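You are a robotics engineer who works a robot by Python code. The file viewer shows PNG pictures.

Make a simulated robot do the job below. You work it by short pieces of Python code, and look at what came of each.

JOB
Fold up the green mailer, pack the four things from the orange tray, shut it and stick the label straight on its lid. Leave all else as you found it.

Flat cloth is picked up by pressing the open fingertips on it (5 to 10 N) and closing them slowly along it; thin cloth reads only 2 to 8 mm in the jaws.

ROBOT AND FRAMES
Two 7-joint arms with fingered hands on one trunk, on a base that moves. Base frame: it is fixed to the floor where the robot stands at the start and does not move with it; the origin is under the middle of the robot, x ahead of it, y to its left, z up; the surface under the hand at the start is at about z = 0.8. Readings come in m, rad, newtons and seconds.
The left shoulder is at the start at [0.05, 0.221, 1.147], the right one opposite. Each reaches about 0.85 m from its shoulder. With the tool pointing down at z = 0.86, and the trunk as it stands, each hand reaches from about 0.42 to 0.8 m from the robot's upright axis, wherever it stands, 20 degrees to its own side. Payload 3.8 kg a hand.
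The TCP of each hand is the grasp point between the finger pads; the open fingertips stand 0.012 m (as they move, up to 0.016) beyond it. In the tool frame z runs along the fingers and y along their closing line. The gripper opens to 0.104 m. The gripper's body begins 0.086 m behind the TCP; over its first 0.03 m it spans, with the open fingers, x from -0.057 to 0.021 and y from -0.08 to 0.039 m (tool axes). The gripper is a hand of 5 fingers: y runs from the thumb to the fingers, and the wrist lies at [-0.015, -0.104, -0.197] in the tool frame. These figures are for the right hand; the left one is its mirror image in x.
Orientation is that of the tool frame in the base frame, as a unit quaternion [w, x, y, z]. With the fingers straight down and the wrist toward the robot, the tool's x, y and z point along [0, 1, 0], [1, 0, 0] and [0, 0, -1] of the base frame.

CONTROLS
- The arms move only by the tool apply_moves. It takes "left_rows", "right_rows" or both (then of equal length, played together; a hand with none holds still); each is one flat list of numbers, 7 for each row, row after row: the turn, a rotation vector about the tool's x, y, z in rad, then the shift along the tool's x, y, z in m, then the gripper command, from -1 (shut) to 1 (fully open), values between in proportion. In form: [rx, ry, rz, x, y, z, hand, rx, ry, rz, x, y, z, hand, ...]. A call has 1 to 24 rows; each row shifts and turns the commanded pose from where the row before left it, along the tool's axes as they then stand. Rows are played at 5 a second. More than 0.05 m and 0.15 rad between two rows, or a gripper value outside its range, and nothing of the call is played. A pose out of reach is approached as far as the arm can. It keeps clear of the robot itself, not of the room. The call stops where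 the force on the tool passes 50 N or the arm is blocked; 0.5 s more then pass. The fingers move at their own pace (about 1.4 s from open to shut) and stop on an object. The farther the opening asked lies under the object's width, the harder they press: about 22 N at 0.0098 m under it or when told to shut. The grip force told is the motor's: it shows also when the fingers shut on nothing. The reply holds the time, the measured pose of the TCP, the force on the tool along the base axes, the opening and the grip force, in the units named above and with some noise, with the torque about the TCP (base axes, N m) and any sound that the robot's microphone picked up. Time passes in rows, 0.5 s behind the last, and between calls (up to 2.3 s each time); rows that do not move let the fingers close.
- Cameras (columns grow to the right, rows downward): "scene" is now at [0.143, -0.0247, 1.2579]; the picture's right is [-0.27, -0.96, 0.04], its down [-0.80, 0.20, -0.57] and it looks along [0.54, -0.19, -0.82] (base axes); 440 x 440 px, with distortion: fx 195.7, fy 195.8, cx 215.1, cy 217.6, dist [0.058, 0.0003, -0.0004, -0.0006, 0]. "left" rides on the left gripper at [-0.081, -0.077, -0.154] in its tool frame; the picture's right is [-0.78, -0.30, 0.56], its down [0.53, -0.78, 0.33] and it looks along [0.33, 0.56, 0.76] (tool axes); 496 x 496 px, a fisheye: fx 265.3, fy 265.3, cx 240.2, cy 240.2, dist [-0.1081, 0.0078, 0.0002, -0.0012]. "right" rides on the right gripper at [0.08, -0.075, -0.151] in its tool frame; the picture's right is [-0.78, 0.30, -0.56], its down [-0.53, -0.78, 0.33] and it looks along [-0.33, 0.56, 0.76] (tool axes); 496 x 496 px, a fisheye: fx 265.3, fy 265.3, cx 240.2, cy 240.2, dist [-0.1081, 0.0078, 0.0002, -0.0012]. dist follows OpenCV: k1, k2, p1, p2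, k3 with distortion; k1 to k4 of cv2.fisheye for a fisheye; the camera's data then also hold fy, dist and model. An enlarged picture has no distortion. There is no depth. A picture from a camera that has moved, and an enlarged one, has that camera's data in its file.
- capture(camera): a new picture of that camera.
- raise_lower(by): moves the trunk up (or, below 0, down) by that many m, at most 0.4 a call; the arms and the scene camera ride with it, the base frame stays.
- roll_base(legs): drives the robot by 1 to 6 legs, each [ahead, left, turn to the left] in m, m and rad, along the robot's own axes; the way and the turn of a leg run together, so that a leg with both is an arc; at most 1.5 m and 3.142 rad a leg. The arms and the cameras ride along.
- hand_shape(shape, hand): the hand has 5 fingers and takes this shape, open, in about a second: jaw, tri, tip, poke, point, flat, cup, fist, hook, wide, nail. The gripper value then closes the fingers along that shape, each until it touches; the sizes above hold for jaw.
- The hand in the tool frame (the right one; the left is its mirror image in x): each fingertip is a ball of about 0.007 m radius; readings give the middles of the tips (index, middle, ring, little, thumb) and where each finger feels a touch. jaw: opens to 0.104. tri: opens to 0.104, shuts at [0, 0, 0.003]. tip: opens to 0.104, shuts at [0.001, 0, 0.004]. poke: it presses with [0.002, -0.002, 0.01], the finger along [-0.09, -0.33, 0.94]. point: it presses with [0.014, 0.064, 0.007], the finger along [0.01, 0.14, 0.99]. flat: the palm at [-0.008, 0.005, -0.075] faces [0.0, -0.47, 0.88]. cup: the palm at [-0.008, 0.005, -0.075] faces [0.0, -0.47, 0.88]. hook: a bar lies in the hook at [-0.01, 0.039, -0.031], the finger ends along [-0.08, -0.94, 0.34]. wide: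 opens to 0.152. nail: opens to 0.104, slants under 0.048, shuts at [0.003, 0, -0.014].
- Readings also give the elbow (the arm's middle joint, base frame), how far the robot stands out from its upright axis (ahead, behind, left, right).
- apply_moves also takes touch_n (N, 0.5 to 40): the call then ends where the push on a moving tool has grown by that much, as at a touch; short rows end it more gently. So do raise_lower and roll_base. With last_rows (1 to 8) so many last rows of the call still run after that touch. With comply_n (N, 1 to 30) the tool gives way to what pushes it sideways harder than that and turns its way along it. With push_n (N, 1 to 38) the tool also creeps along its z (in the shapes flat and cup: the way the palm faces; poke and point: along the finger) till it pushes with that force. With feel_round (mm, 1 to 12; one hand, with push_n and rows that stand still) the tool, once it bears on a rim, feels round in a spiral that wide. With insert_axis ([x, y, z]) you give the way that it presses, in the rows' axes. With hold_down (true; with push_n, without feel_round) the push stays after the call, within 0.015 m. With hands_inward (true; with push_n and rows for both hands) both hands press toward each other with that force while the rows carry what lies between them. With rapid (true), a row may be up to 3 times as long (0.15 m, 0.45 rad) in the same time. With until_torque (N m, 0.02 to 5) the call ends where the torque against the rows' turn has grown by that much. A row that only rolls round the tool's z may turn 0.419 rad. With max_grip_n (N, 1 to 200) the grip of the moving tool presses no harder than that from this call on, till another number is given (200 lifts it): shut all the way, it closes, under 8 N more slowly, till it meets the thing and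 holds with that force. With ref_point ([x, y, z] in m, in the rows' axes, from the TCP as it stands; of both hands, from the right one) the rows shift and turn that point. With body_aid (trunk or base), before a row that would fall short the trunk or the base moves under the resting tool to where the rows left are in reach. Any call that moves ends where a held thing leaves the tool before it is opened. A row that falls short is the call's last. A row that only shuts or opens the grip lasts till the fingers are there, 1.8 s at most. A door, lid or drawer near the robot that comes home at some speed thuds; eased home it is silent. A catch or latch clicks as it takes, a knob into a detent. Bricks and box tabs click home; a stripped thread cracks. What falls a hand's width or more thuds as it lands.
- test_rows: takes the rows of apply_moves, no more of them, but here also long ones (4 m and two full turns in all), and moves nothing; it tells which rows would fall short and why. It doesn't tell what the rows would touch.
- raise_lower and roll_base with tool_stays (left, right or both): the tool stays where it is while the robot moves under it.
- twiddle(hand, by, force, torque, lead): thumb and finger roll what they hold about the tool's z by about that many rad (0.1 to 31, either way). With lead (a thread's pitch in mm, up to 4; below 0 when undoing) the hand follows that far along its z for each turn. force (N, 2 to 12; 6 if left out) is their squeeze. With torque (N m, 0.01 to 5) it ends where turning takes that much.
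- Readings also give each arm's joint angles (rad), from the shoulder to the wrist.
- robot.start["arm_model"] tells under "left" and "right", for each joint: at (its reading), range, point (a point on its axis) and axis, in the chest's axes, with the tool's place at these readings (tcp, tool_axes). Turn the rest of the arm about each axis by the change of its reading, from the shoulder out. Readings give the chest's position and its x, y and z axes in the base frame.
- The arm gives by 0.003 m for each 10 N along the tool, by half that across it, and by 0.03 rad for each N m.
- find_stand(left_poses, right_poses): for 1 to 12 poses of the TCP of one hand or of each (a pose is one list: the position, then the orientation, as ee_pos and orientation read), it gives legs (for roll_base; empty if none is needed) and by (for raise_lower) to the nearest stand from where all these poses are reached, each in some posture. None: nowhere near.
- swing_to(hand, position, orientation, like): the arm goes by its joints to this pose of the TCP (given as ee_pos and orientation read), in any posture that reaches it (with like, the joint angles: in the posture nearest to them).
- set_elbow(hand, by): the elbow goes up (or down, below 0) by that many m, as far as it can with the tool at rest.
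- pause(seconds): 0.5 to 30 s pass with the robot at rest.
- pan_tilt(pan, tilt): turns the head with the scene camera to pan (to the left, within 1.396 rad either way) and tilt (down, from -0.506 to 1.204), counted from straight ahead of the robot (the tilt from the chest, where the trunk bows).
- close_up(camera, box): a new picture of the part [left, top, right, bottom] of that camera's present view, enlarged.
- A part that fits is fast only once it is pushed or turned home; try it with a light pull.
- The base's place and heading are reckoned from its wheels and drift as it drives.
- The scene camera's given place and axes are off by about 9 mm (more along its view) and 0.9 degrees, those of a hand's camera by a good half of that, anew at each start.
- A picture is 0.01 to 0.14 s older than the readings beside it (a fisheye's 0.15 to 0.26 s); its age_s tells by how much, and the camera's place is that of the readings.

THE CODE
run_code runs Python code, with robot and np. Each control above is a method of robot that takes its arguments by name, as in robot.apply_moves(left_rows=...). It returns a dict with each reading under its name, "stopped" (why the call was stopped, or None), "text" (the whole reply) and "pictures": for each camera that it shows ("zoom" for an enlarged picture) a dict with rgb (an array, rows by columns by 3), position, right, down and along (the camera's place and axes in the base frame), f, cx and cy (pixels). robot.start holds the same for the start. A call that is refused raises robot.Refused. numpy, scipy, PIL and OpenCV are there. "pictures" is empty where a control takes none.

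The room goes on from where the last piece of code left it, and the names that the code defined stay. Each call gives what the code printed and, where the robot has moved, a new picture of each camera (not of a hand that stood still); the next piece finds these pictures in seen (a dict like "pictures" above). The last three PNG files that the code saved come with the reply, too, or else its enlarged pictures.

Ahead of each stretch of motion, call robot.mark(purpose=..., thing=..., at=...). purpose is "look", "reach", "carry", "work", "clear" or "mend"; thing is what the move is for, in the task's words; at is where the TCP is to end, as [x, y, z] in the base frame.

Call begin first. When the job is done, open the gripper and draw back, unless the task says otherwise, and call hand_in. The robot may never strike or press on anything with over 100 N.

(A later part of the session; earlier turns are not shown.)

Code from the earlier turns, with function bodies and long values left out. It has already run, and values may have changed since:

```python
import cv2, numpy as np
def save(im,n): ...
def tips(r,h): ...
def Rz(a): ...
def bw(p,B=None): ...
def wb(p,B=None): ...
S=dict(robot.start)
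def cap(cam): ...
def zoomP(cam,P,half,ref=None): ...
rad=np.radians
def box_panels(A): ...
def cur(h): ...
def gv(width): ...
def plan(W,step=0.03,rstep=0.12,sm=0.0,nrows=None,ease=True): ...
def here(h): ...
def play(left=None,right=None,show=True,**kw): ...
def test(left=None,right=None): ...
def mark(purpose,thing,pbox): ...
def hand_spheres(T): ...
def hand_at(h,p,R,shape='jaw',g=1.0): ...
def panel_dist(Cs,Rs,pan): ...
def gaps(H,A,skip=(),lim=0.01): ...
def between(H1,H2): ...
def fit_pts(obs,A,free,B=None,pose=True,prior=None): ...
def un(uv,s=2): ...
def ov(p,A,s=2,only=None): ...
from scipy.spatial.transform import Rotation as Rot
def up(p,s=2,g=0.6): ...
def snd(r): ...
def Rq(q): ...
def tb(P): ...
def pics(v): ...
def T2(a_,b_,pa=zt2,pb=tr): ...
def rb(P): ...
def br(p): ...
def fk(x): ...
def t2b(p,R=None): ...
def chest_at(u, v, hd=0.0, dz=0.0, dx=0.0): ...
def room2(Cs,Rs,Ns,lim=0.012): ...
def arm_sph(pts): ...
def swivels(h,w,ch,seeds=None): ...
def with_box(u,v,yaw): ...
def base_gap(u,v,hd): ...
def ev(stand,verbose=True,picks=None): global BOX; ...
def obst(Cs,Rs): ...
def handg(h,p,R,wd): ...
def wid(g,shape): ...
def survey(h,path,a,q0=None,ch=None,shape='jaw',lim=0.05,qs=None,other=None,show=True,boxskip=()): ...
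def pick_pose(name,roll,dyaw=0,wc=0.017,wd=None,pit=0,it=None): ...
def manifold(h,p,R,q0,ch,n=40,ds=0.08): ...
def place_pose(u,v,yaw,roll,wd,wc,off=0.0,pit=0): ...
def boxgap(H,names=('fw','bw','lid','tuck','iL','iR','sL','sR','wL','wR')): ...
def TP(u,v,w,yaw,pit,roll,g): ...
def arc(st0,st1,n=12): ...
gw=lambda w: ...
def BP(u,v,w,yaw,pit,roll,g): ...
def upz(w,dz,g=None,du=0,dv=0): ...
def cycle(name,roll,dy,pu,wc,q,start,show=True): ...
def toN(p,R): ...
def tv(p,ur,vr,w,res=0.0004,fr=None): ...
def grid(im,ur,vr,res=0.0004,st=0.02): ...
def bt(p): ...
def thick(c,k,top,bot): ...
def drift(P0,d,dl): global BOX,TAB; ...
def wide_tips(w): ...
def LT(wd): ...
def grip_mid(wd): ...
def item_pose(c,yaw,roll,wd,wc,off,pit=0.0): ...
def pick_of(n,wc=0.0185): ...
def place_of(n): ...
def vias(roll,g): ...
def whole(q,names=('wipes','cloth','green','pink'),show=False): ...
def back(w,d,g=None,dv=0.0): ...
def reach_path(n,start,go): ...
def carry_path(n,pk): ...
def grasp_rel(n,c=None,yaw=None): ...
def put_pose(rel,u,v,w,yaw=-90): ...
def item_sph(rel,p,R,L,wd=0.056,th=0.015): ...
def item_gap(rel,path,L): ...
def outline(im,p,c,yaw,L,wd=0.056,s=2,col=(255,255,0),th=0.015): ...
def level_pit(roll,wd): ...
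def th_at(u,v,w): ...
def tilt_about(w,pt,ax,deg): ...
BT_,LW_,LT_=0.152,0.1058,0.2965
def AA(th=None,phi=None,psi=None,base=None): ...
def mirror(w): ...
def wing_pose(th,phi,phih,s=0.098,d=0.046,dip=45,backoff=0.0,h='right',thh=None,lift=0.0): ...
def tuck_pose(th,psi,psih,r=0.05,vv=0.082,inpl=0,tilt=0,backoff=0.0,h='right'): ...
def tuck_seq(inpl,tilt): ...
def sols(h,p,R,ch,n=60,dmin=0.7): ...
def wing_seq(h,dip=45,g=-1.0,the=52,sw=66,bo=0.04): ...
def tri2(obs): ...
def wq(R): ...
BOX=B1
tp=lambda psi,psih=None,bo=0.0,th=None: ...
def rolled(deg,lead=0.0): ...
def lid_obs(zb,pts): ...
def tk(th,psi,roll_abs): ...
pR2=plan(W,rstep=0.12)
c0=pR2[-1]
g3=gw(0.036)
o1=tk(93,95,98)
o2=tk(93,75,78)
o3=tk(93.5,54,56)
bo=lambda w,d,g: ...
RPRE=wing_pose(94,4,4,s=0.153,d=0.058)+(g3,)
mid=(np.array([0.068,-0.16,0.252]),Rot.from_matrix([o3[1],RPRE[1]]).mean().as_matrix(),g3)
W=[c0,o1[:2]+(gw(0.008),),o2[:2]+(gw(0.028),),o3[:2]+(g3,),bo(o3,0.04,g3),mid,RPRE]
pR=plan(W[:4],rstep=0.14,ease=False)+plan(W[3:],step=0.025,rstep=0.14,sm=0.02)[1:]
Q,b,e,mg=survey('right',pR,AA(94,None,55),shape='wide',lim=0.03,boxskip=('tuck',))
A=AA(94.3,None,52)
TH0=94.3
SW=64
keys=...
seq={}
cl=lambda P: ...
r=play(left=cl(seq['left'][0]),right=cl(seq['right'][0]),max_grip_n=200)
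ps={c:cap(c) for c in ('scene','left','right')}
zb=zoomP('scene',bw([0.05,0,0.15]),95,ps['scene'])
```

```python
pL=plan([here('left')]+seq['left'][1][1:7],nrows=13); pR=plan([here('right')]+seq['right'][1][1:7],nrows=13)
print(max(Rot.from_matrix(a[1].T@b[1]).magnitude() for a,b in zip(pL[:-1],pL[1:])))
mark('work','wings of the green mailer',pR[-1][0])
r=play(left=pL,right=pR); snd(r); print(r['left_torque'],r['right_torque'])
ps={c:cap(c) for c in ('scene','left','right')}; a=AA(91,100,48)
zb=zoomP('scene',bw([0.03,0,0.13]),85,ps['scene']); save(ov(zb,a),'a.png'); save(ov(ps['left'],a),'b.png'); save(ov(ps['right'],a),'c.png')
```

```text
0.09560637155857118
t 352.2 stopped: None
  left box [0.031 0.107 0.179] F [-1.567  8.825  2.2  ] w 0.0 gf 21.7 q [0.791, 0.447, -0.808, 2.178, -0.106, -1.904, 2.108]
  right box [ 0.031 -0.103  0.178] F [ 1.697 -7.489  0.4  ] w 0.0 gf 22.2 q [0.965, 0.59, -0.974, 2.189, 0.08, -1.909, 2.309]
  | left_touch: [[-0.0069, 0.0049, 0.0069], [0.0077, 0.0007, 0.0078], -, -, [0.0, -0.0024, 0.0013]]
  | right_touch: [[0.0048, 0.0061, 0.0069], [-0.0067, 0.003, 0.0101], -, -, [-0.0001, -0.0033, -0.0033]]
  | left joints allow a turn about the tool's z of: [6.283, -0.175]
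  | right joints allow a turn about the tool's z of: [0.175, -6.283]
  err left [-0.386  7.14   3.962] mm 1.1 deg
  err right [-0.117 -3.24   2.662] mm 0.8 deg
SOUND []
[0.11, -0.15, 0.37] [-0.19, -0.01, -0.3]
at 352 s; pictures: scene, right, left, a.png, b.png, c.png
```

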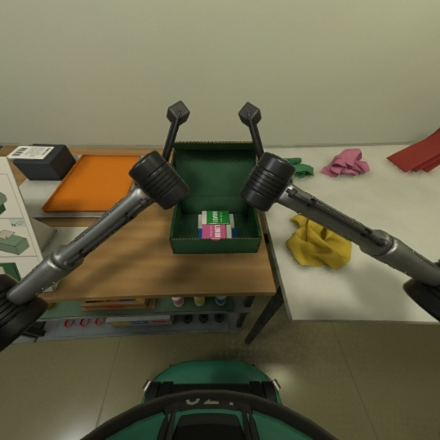

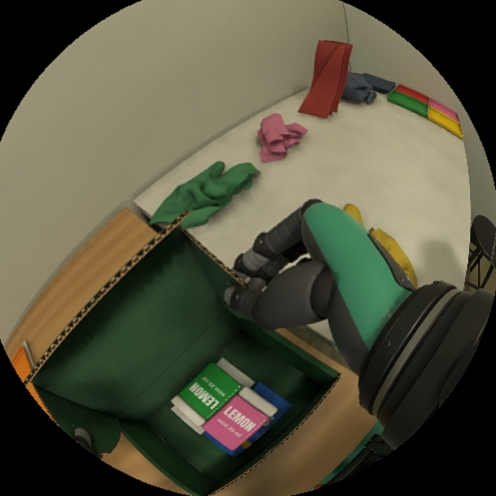

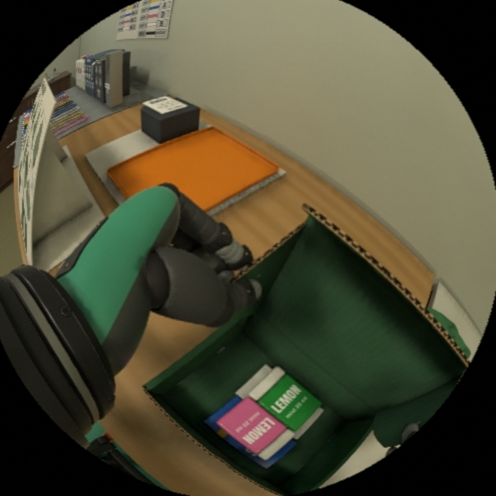

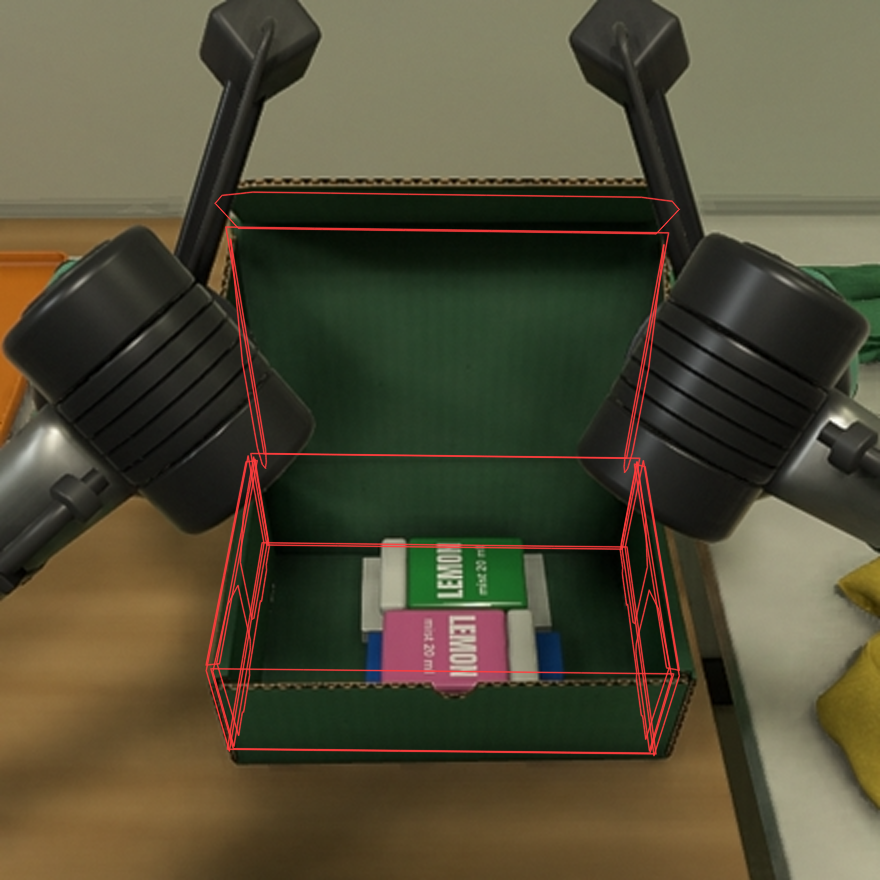

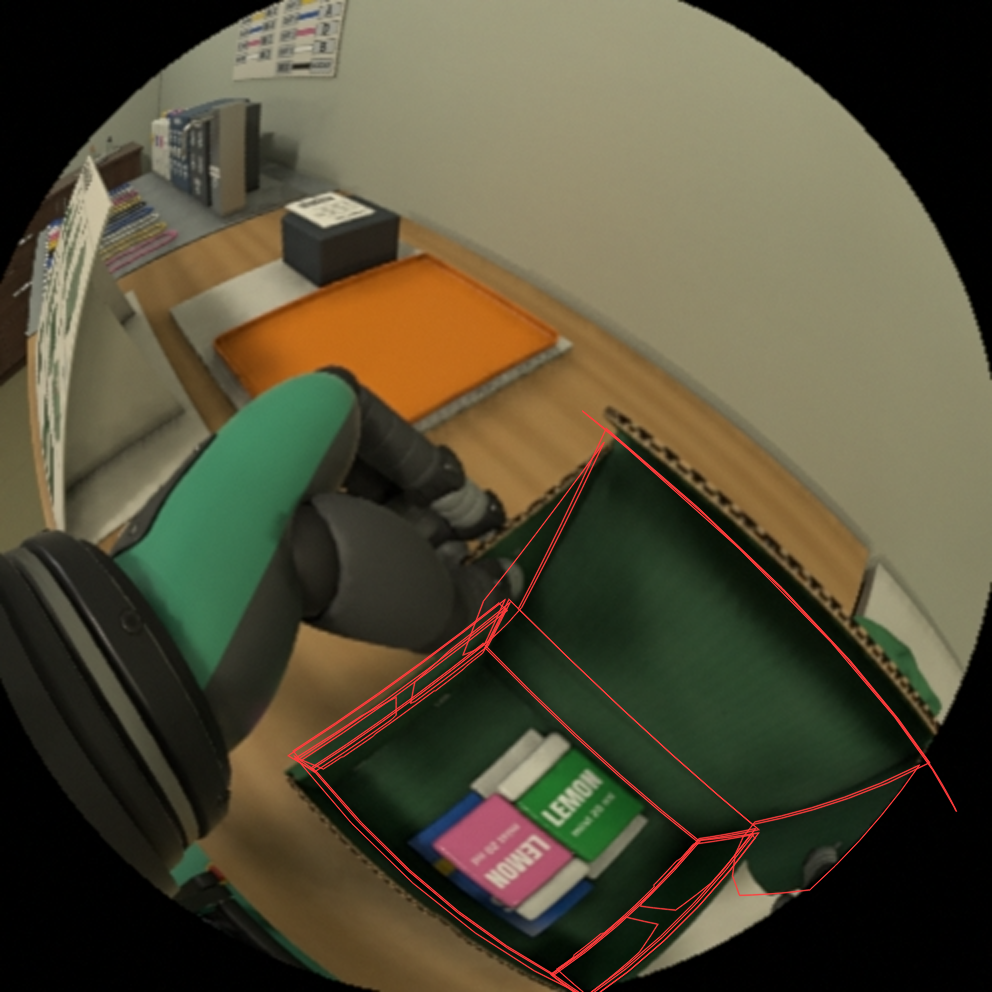

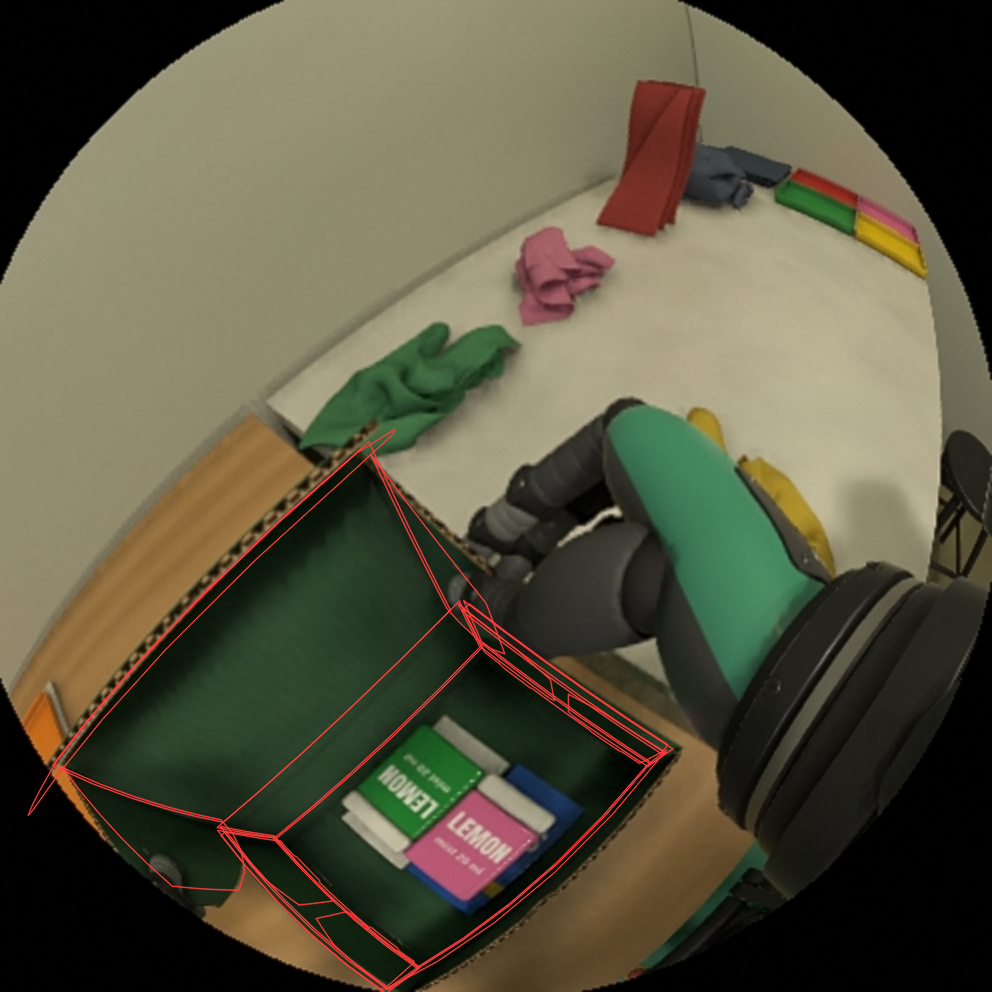

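```python
zl=zoomP('left',bw([0.02,0.03,0.10]),105,ps['left']); save(up(zl,g=0.5),'a.png')
zr=zoomP('right',bw([0.02,-0.03,0.10]),105,ps['right']); save(up(zr,g=0.5),'b.png')
save(up(zb,g=0.5),'c.png')
```

```text
at 352 s; pictures: a.png, b.png, c.png
```

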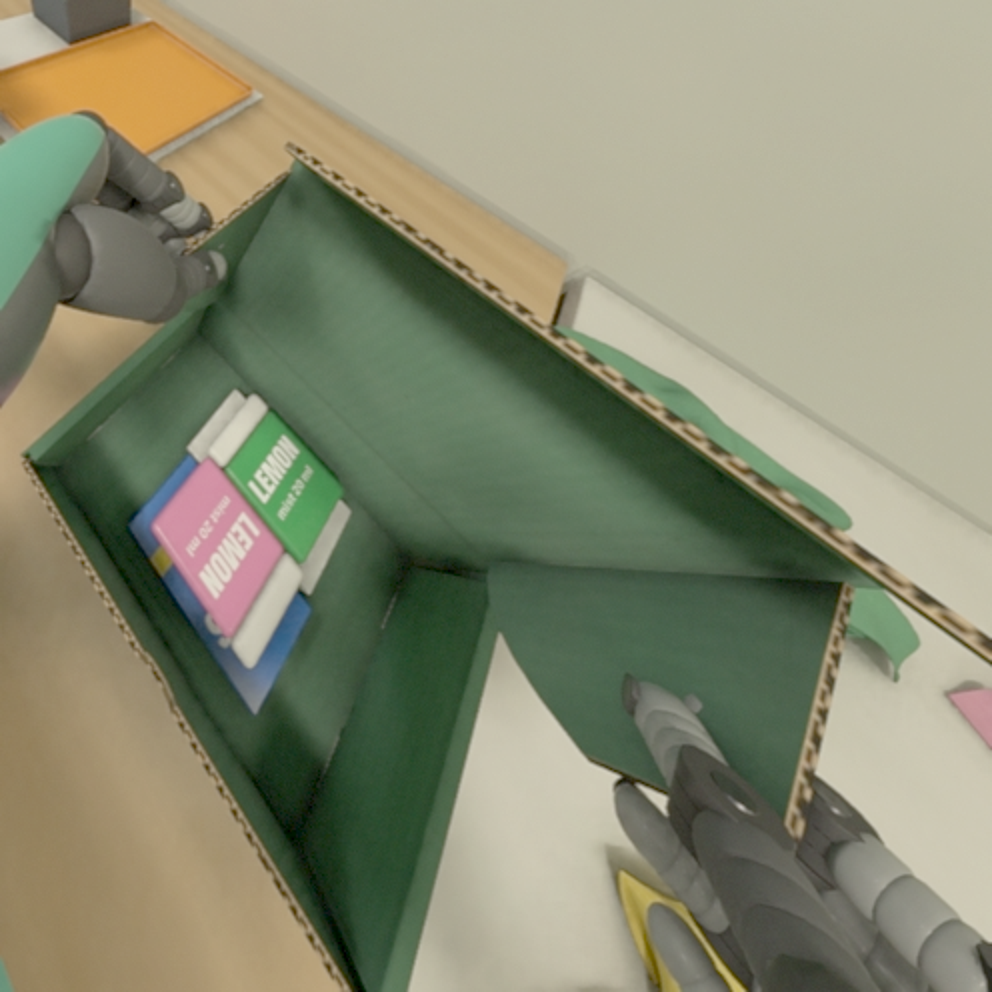

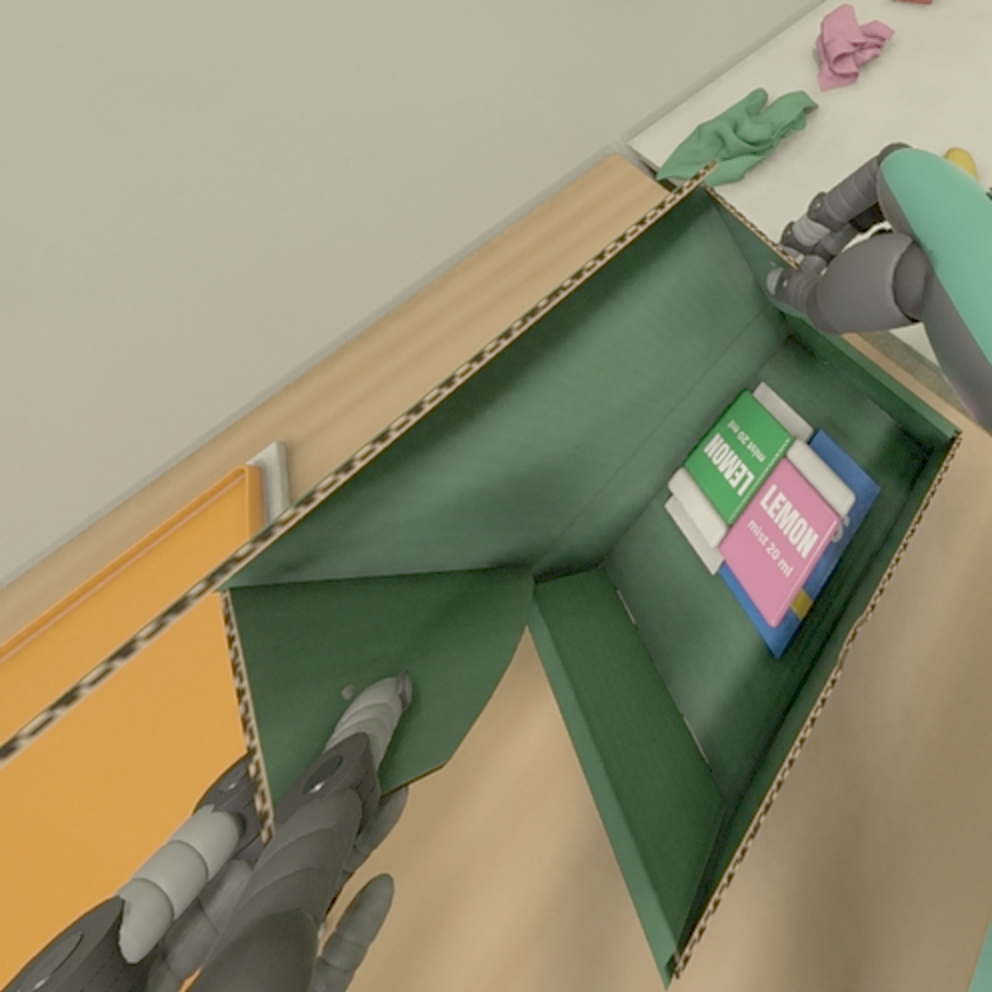

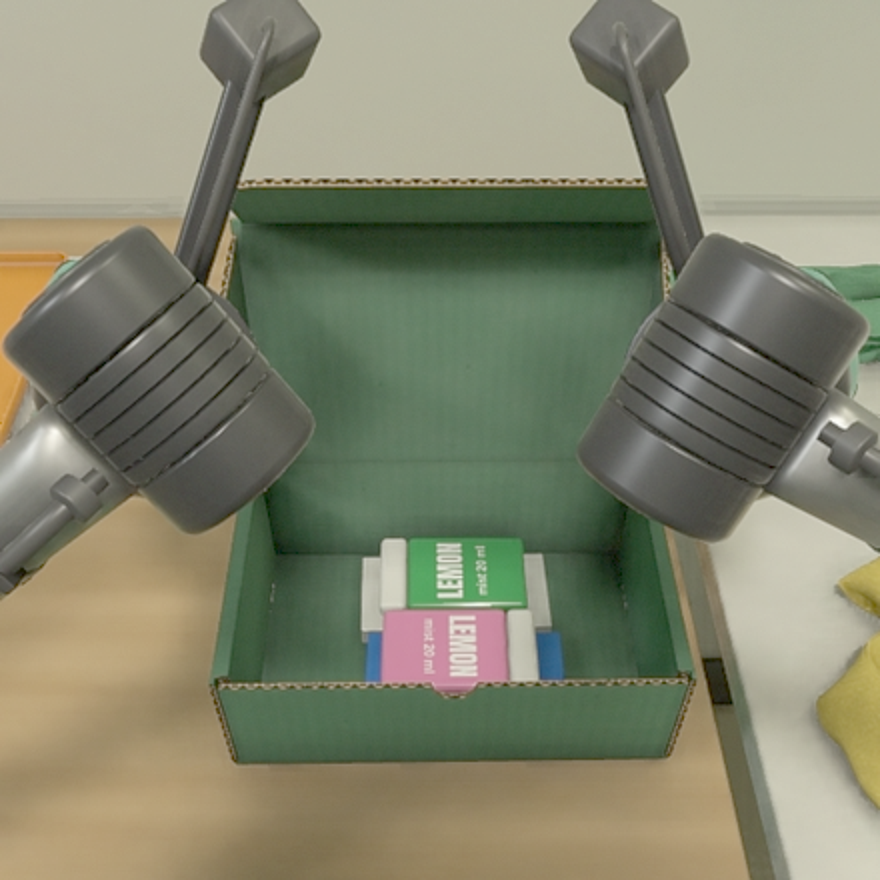

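```python
PT={'LL':('lid',(0.2965,0.1058)),'LR':('lid',(0.2965,-0.1058)),'WL':('wL',(0.2652,0.1715)),'WR':('wR',(0.2652,-0.1715)),'TL':('tuck',(0.3655,0.08)),'TR':('tuck',(0.3655,-0.08)),
    'FL':('fw',(-0.1495,0.1135)),'FR':('fw',(-0.1495,-0.1135)),'WL2':('wL',(0.213,0.1715)),'WR2':('wR',(0.213,-0.1715)),'RL':('lid',(0.2895,0.1058)),'RR':('lid',(0.2895,-0.1058)),
    'HL':('lid',(0.154,0.1058)),'HR':('lid',(0.154,-0.1058)),'BL':('fw',(-0.0765,0.1135),0.002),'BR':('fw',(-0.0765,-0.1135),0.002)}
def lid_obs(p,pts): return [(p,un(uv))+PT[k] for k,uv in pts.items()]
oL=lid_obs(zl,{'FL':(27,459),'RR':(843,584),'WR':(787,828),'WR2':(587,757),'HR':(489,566),'RL':(292,174)})
oR=lid_obs(zr,{'FR':(958,435),'FL':(674,975),'RL':(229,591),'WL':(271,832),'WL2':(445,765),'HL':(533,567),'RR':(705,186)})
oS=lid_obs(zb,{'FL':(219,685),'FR':(689,679)})
a0=AA(92,92,48)
a,B1=fit_pts(oL+oR+oS,a0,['lid','wL','wR']); print(180-a['bw']-a['lid'])
fit_pts(oL,a0,['lid','wR']); fit_pts(oR,a0,['lid','wL'])
BOX_=BOX; BOX=B1; pn=box_panels(a)
for h,k in (('left','wL'),('right','wR')):
    print(h,(np.linalg.inv(pn[k][1])@np.c_[wb(tips(S,h)),np.ones(5)].T).T[:,:3]-[BT_,LW_*(1 if h=='left' else -1),0])
save(ov(zl,a),'a.png'); save(ov(zr,a),'b.png'); BOX=BOX_
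```

```text
fit [-7.  -4.2  2. ] {'lid': -5.8, 'wL': 83.7, 'wR': 92.5} res mm [2.9 0.9 2.6 2.8 2.  5.1 5.8 3.8 4.5 0.8 1.1 1.3 7.3 1.3 0.7]
98.02273908936904
fit [-4.9 -6.6  2.3] {'lid': -5.5, 'wR': 93.5} res mm [0.3 2.4 1.1 1.  1.9 4. ]
fit [-9.7 -1.5  0.9] {'lid': -5.5, 'wL': 85.5} res mm [1.2 0.7 3.7 1.8 0.7 2.3 4.2]
left [[ 0.099  0.039 -0.005]
 [ 0.088  0.053 -0.007]
 [ 0.078  0.068 -0.006]
 [ 0.073  0.083 -0.015]
 [ 0.098  0.05   0.008]]
right [[ 0.095 -0.048 -0.003]
 [ 0.085 -0.059 -0.004]
 [ 0.075 -0.074 -0.003]
 [ 0.068 -0.088 -0.017]
 [ 0.095 -0.058  0.01 ]]
at 352 s; pictures: a.png, b.png
```

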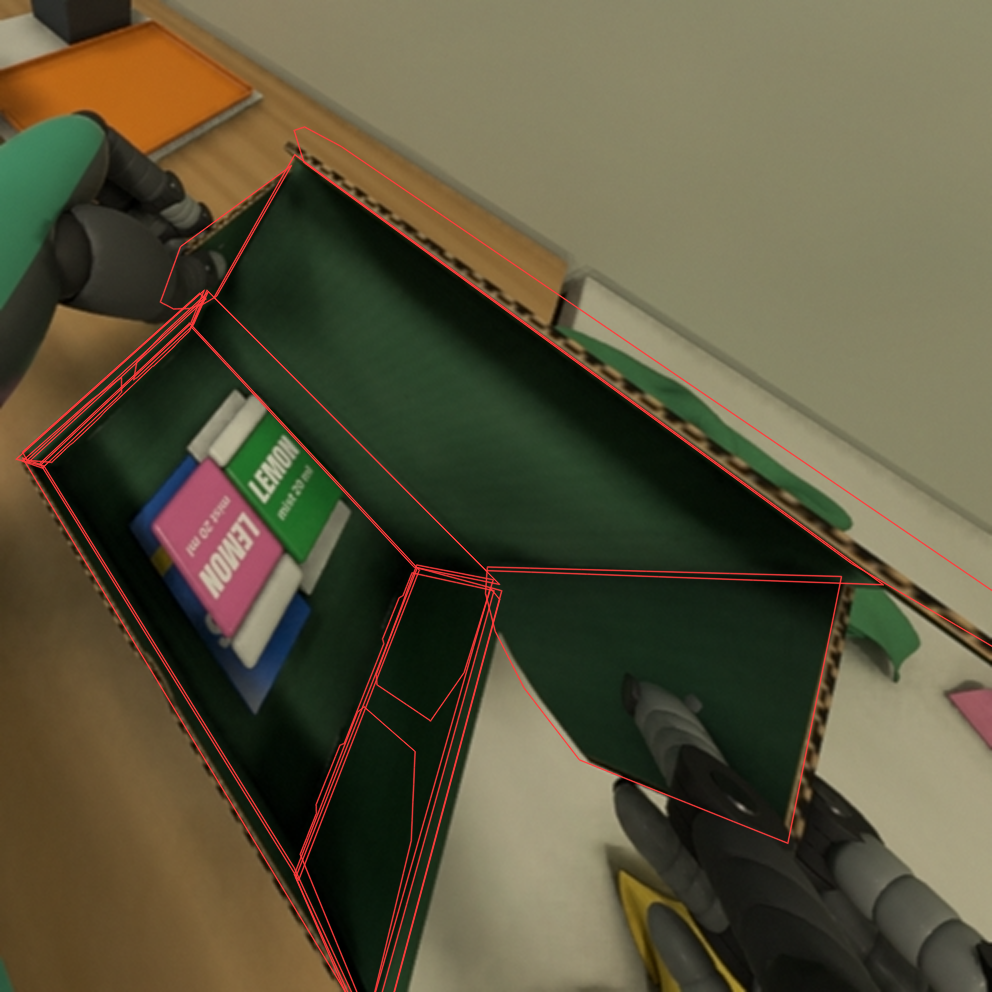

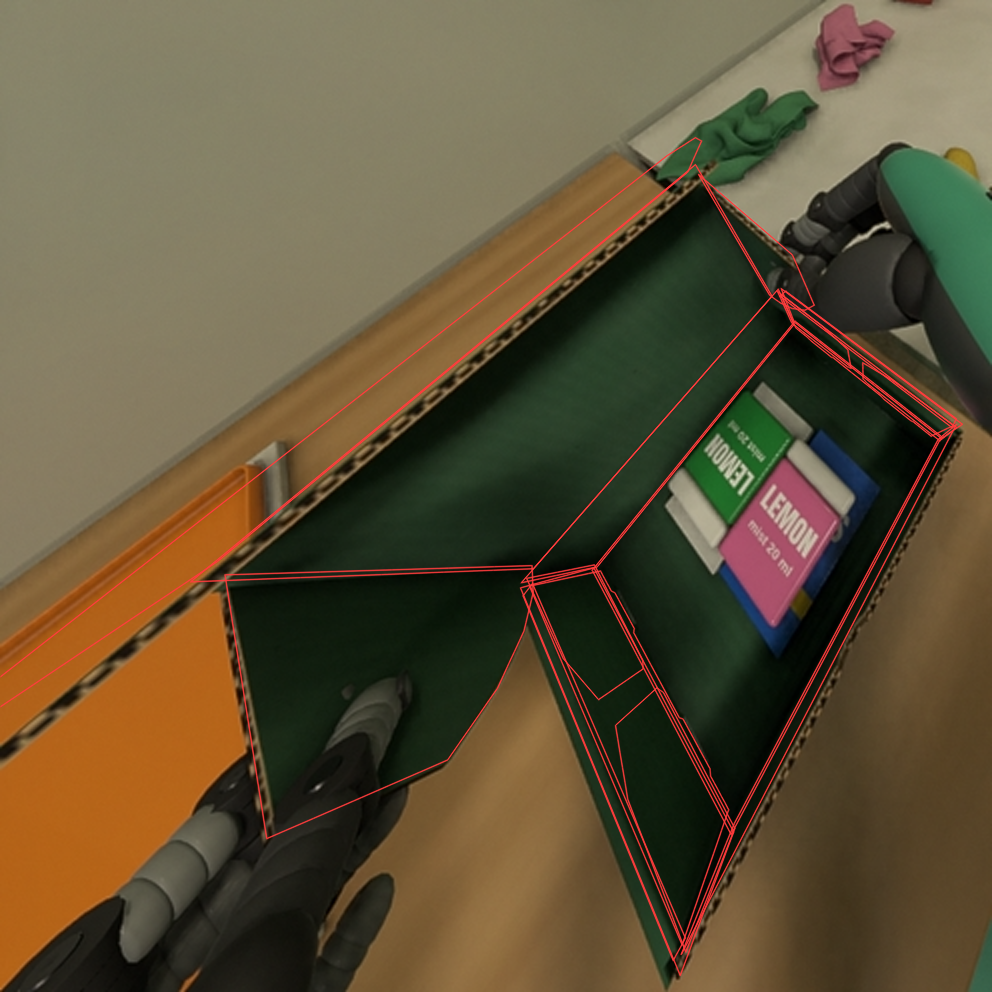

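```python
cL,cR=pL[-1],pR[-1]
cL=(cL[0]+[0,0.0,0.0],cL[1],-1.0)
Wc={h:(bw(c[0]),Rz(BOX['yaw'])@c[1]) for h,c in (('left',cL),('right',cR))}
BOX={'o':bw([-0.007,-0.004,0]),'yaw':BOX['yaw']+rad(1.6)}; A=AA(97.5,None,50); A['wL']=85; A['wR']=93
Cc={h:(wb(w[0]),Rz(BOX['yaw']).T@w[1],-1.0) for h,w in Wc.items()}
HG=(box_panels(A)['lid'][1]@[BT_,0,-0.001,1])[:3]; print(HG,Cc['left'][0],Cc['right'][0])
def low(h,deg,dv):
    w=tilt_about(Cc[h],HG,[0,-1,0],deg); return (w[0]+[0,dv,0],w[1],-1.0)
pL=plan([Cc['left'],low('left',4,-0.007),low('left',10,-0.010),low('left',16,-0.010),low('left',21,-0.010)],nrows=6)
pR=plan([Cc['right'],low('right',4,0.0035),low('right',10,0.005),low('right',16,0.005),low('right',21,0.005)],nrows=6)
print(between(hand_at('left',*pL[-1][:2],'jaw',-1),hand_at('right',*pR[-1][:2],'jaw',-1)))
survey('left',pL,A,shape='wide',lim=0.04,boxskip=tuple(box_panels(A))); survey('right',pR,A,shape='wide',lim=0.04,boxskip=tuple(box_panels(A)))
mark('work','lid of the green mailer',pR[-1][0])
r=play(left=pL,right=pR,max_grip_n=10); snd(r); print(r['left_torque'],r['right_torque'])
ps={c:cap(c) for c in ('scene','left','right')}; a=AA(76.5,98,50)
zb=zoomP('scene',bw([0.0,0,0.11]),85,ps['scene']); save(ov(zb,a),'c.png')
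zl=zoomP('left',bw([0.02,0.0,0.10]),95,ps['left']); save(up(zl,g=0.5),'a.png')
zr=zoomP('right',bw([0.02,0.0,0.10]),95,ps['right']); save(up(zr,g=0.5),'b.png')
```

```text
[0.079 0.    0.075] [0.041 0.102 0.175] [ 0.036 -0.097  0.175]
cam-cam 28
  n 6 ikerr 0.1 margins [1.79 0.84 1.49 0.25 2.29 0.12 0.6 ] qend [ 0.64  0.57 -1.07  2.27 -0.58 -1.7   2.41] elbow [-0.248  0.269  0.128]
    
  n 6 ikerr 0.0 margins [1.97 0.99 1.33 0.22 2.42 0.11 0.41] qend [ 0.82  0.7  -1.24  2.29 -0.44 -1.76  2.59] elbow [-0.208 -0.477  0.169]
    
t 353.9 stopped: None
  left box [0.007 0.097 0.159] F [-0.376  9.197  2.   ] w 0.0 gf 10.3 q [0.635, 0.583, -1.066, 2.283, -0.581, -1.719, 2.409]
  right box [ 0.002 -0.095  0.157] F [-0.067 -9.141  1.8  ] w 0.0 gf 10.2 q [0.805, 0.695, -1.216, 2.3, -0.456, -1.782, 2.578]
  | left_touch: [[-0.0074, 0.0084, 0.0074], [0.0071, 0.0032, 0.0114], -, -, [-0.0002, -0.0047, -0.0067]]
  | right_touch: [[0.0062, 0.0076, 0.008], [-0.008, 0.0035, 0.0096], -, -, [-0.0003, -0.0055, -0.0084]]
  | left joints allow a turn about the tool's z of: [2.443, -1.396]
  | right joints allow a turn about the tool's z of: [1.047, -3.142]
  err left [-0.868  4.746  3.924] mm 1.2 deg
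  err right [-0.659 -3.676  3.515] mm 1.3 deg
SOUND []
[0.02, -0.04, 0.42] [0.0, 0.02, -0.39]
at 354 s; pictures: scene, right, left, c.png, a.png, b.png
```

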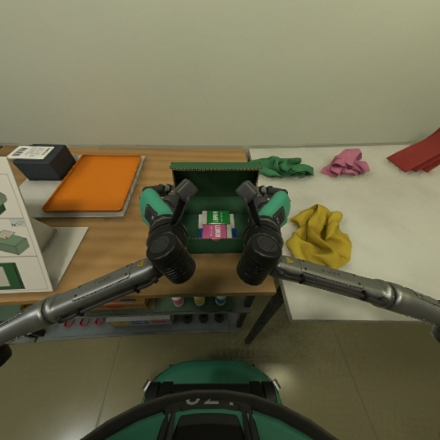

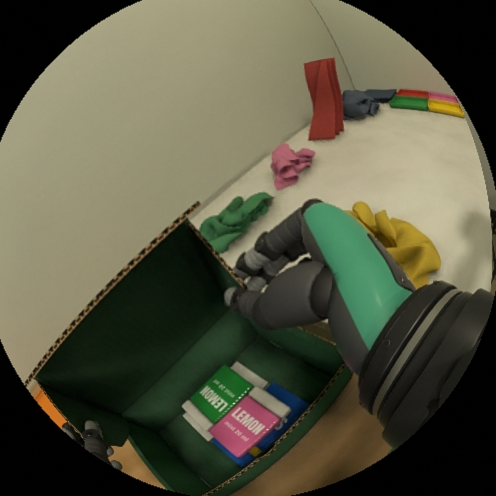

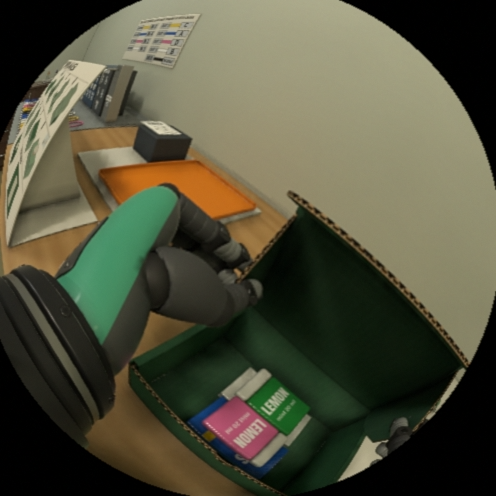

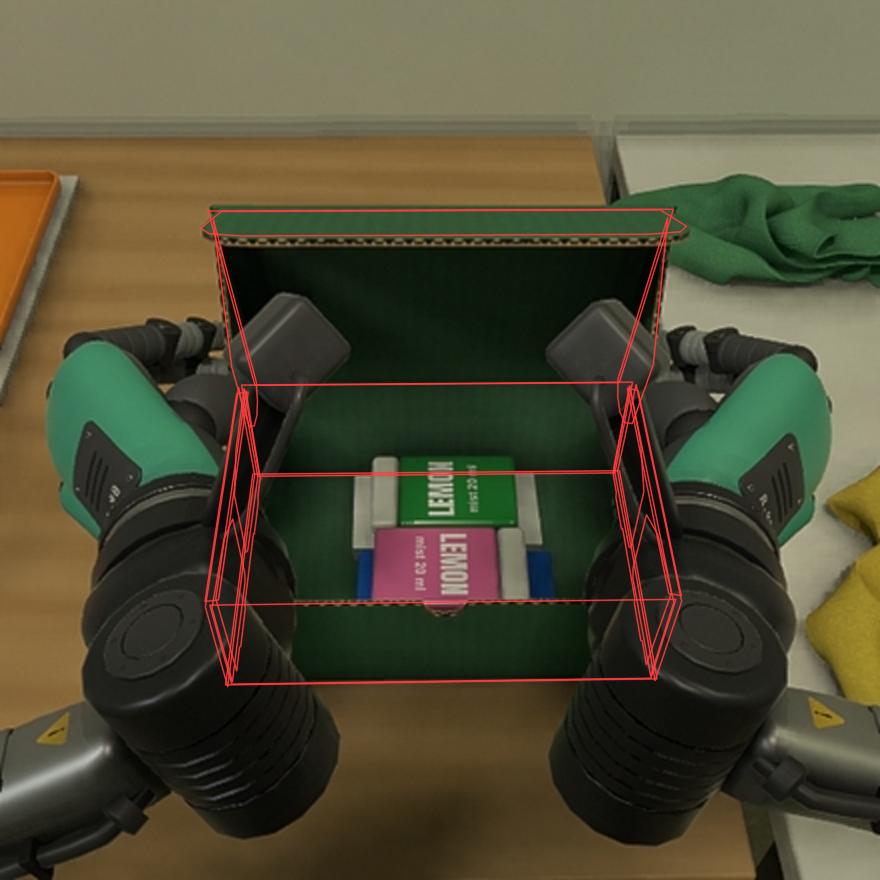

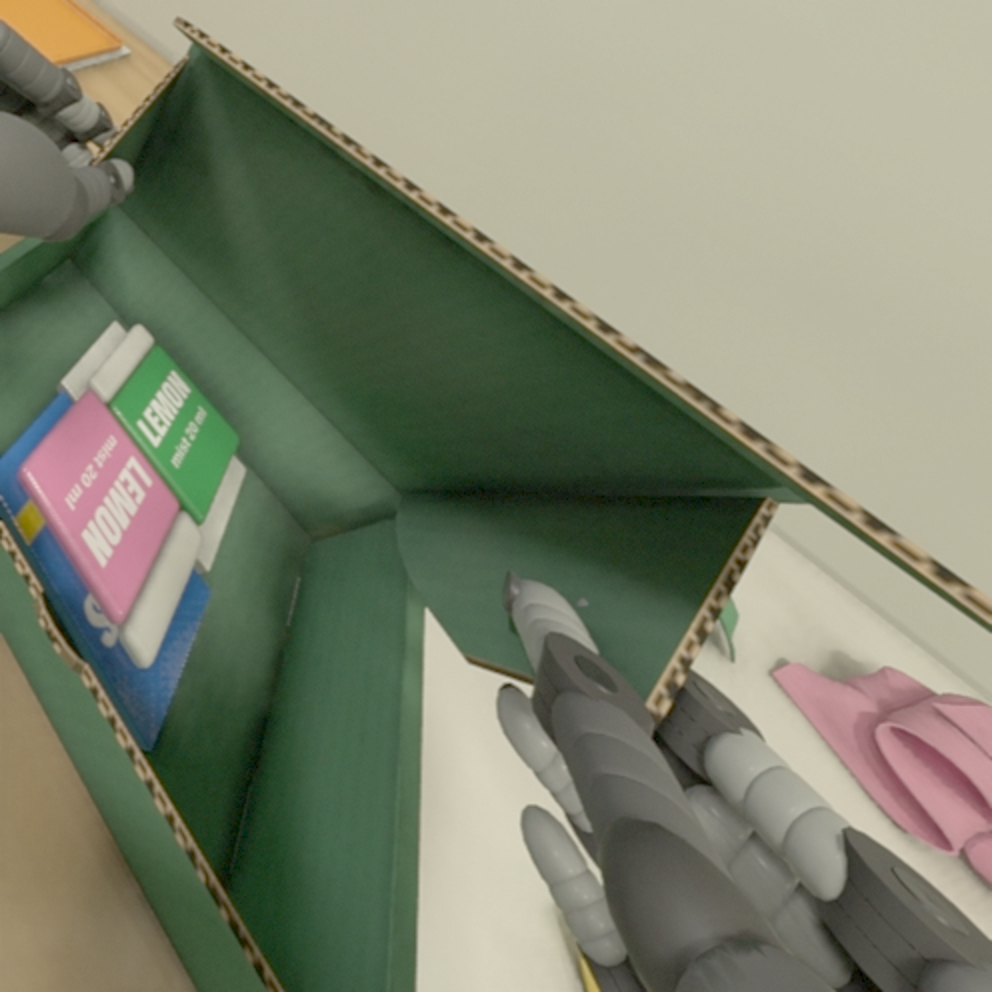

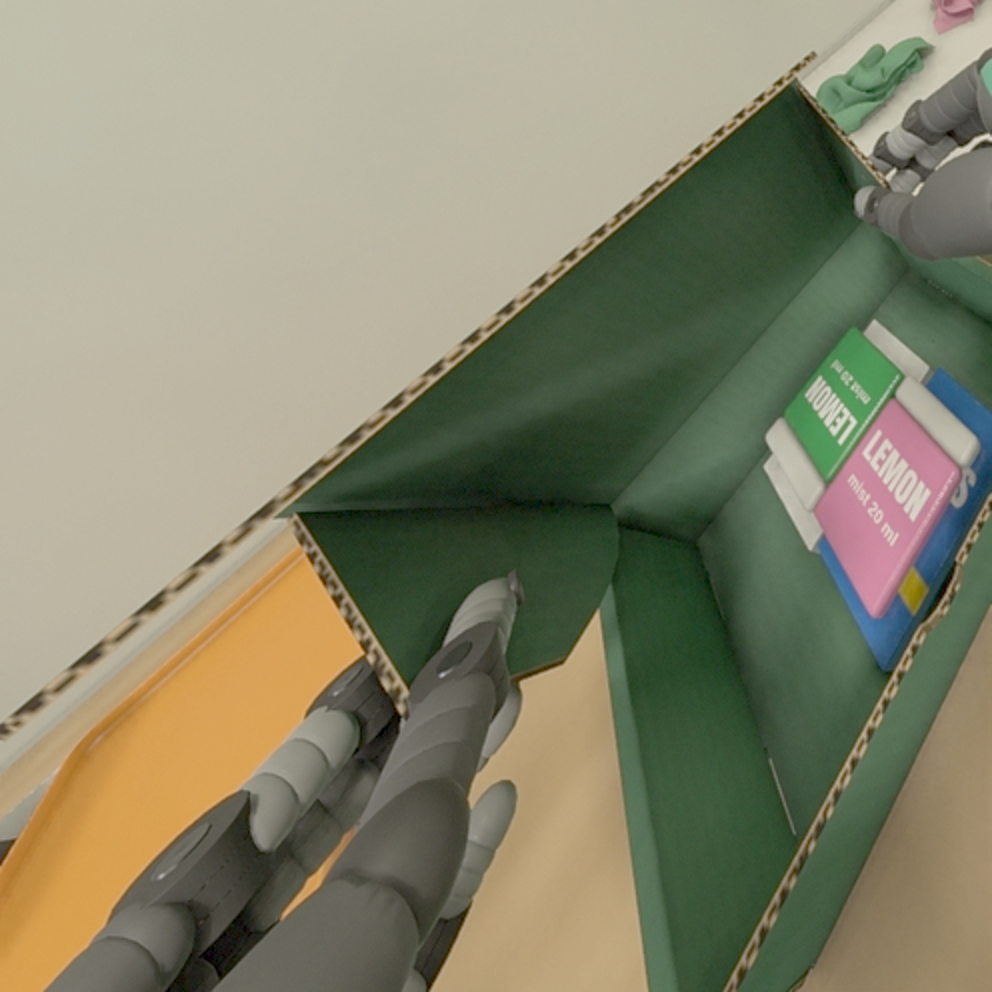

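```python
oL=lid_obs(zl,{'RR':(768,500),'WR':(648,706),'WR2':(467,657),'HR':(400,492),'RL':(190,56)})+lid_obs(ps['left'],{'FL':(262,727)})
oR=lid_obs(zr,{'RL':(298,513),'WL':(408,700),'WL2':(565,658),'HL':(612,505),'RR':(797,85)})+lid_obs(ps['right'],{'FR':(701,743)})
a0=AA(76.5,95,50)
a,B1=fit_pts(oL+oR,a0,['lid','wL','wR']); print(180-a['bw']-a['lid'])
fit_pts(oL,a0,['lid','wR']); fit_pts(oR,a0,['lid','wL'])
pn=box_panels(a)
for h,k in (('left','wL'),('right','wR')):
    print(h,(np.linalg.inv(pn[k][1])@np.c_[wb(tips(S,h),B1),np.ones(5)].T).T[:,:3]-[BT_,LW_*(1 if h=='left' else -1),0])
z1=zoomP('left',bw([0.05,0.105,0.10]),55,ps['left']); save(up(z1,g=0.5),'a.png')
z2=zoomP('right',bw([0.05,-0.105,0.10]),55,ps['right']); save(up(z2,g=0.5),'b.png')
```

```text
fit [ 0.3  0.6 -0.8] {'lid': 15.2, 'wL': 97.3, 'wR': 100.9} res mm [ 1.9  1.3  2.3  4.2  2.9  0.3  3.5  0.6  1.2  3.   3.4 15.7]
77.08727637018471
fit [ 2.2  0.7 -0.2] {'lid': 15.7, 'wR': 98.9} res mm [2.  1.1 1.1 2.  3.5 1.1]
fit [-4.5  5.1 -4.2] {'lid': 15.5, 'wL': 100.7} res mm [4.  0.8 2.  3.3 2.6 2.7]
left [[ 0.099  0.04  -0.004]
 [ 0.087  0.052 -0.006]
 [ 0.078  0.067 -0.011]
 [ 0.073  0.081 -0.021]
 [ 0.098  0.053  0.009]]
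right [[ 0.097 -0.043 -0.007]
 [ 0.085 -0.056 -0.009]
 [ 0.075 -0.07  -0.012]
 [ 0.069 -0.083 -0.026]
 [ 0.095 -0.057  0.006]]
at 354 s; pictures: a.png, b.png
```

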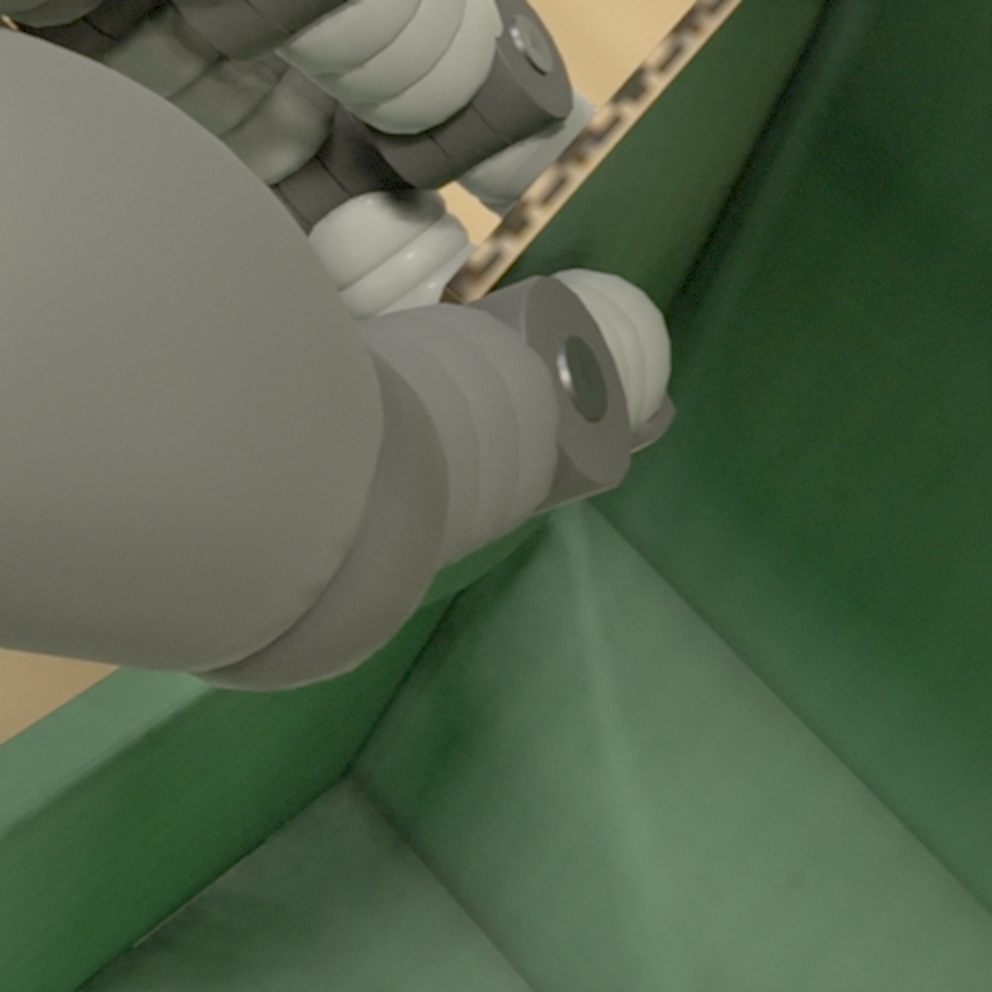

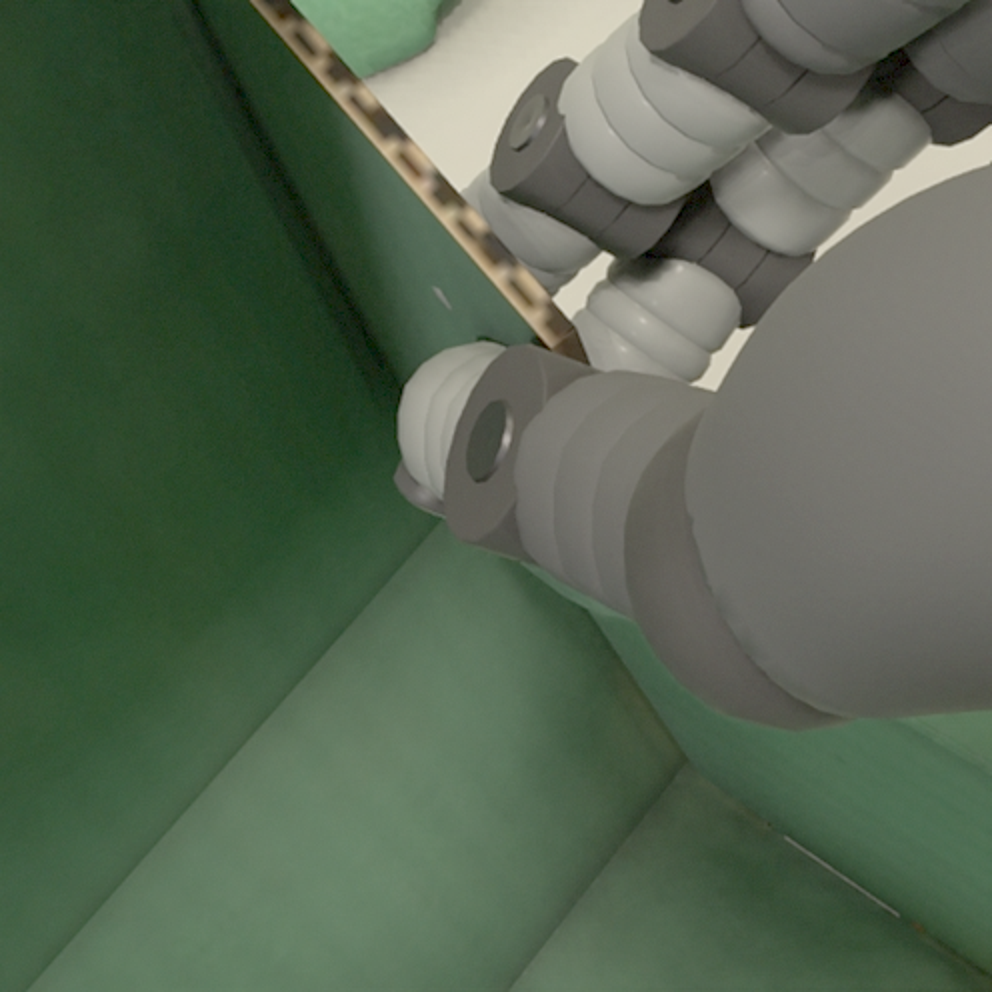

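```python
A=AA(77,None,50); A['wL']=97.5; A['wR']=100
Cc={'left':pL[-1],'right':pR[-1]}; Mm={h:cur(h) for h in Cc}
def low2(w,deg,lag):
    w=tilt_about(w,HG,[0,-1,0],deg); return tilt_about(w,w[0]+w[1]@np.array([0,0,0.003]),[0,1,0],lag)
for deg,lag in ((20,0),(24,0),(27,0),(27,8),(27,14),(31,14),(31,20),(35,20)):
    o=[]
    for h in ('left','right'):
        w=low2(Mm[h]+(-1,),deg,lag); T=np.array(S[h+'_fingertips'])*([-1,1,1] if h=='left' else [1,1,1]); Cs,Rs,Ns=hand_spheres(T)
        H=((Cs*([-1,1,1] if h=='left' else [1,1,1]))@w[1].T+w[0],Rs,Ns); o.append(gaps(H,AA(77-deg,None,50),skip=('wL','wR','efL','efR','ebL','ebR'),lim=0.012))
    print(77-deg,lag,o)
```

```text
57 0 [['oL:little 9.7', 'sL:little 8.0', 'iL:little 8.8'], ['oR:little 4.0', 'sR:little 0.8', 'iR:little 1.7']]
53 0 [['oL:little 2.5', 'sL:little 0.9', 'iL:little 1.9'], ['oR:little -3.4', 'sR:little -6.4', 'iR:little -5.6']]
50 0 [['oL:little -3.2', 'sL:little -4.5', 'iL:little -2.5'], ['oR:little -7.1', 'sR:little -5.9', 'iR:little -6.0']]
50 8 [['oL:little -1.7', 'sL:little -3.4', 'iL:little -1.8'], ['oR:little -7.1', 'sR:little -6.6', 'iR:little -6.0']]
50 14 [['oL:little -0.4', 'sL:little -2.1', 'iL:little -0.7'], ['oR:little -5.3', 'sR:little -7.0', 'iR:little -6.0']]
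46 14 [['oL:little -7.0', 'sL:little -6.6', 'iL:little -3.3'], ['oR:little -7.1', 'sR:ring -2.4', 'iR:little -6.0']]
46 20 [['oL:little -6.0', 'sL:little -6.9', 'iL:little -3.3'], ['oR:little -7.1', 'sR:little -3.3', 'iR:little -6.0']]
42 20 [['oL:little -7.0', 'sL:ring -4.2', 'iL:ring -3.7'], ['oR:little -7.1', 'sR:ring -7.2', 'iR:ring -7.2']]
at 354 s; pictures: none, as the robot has not moved
```

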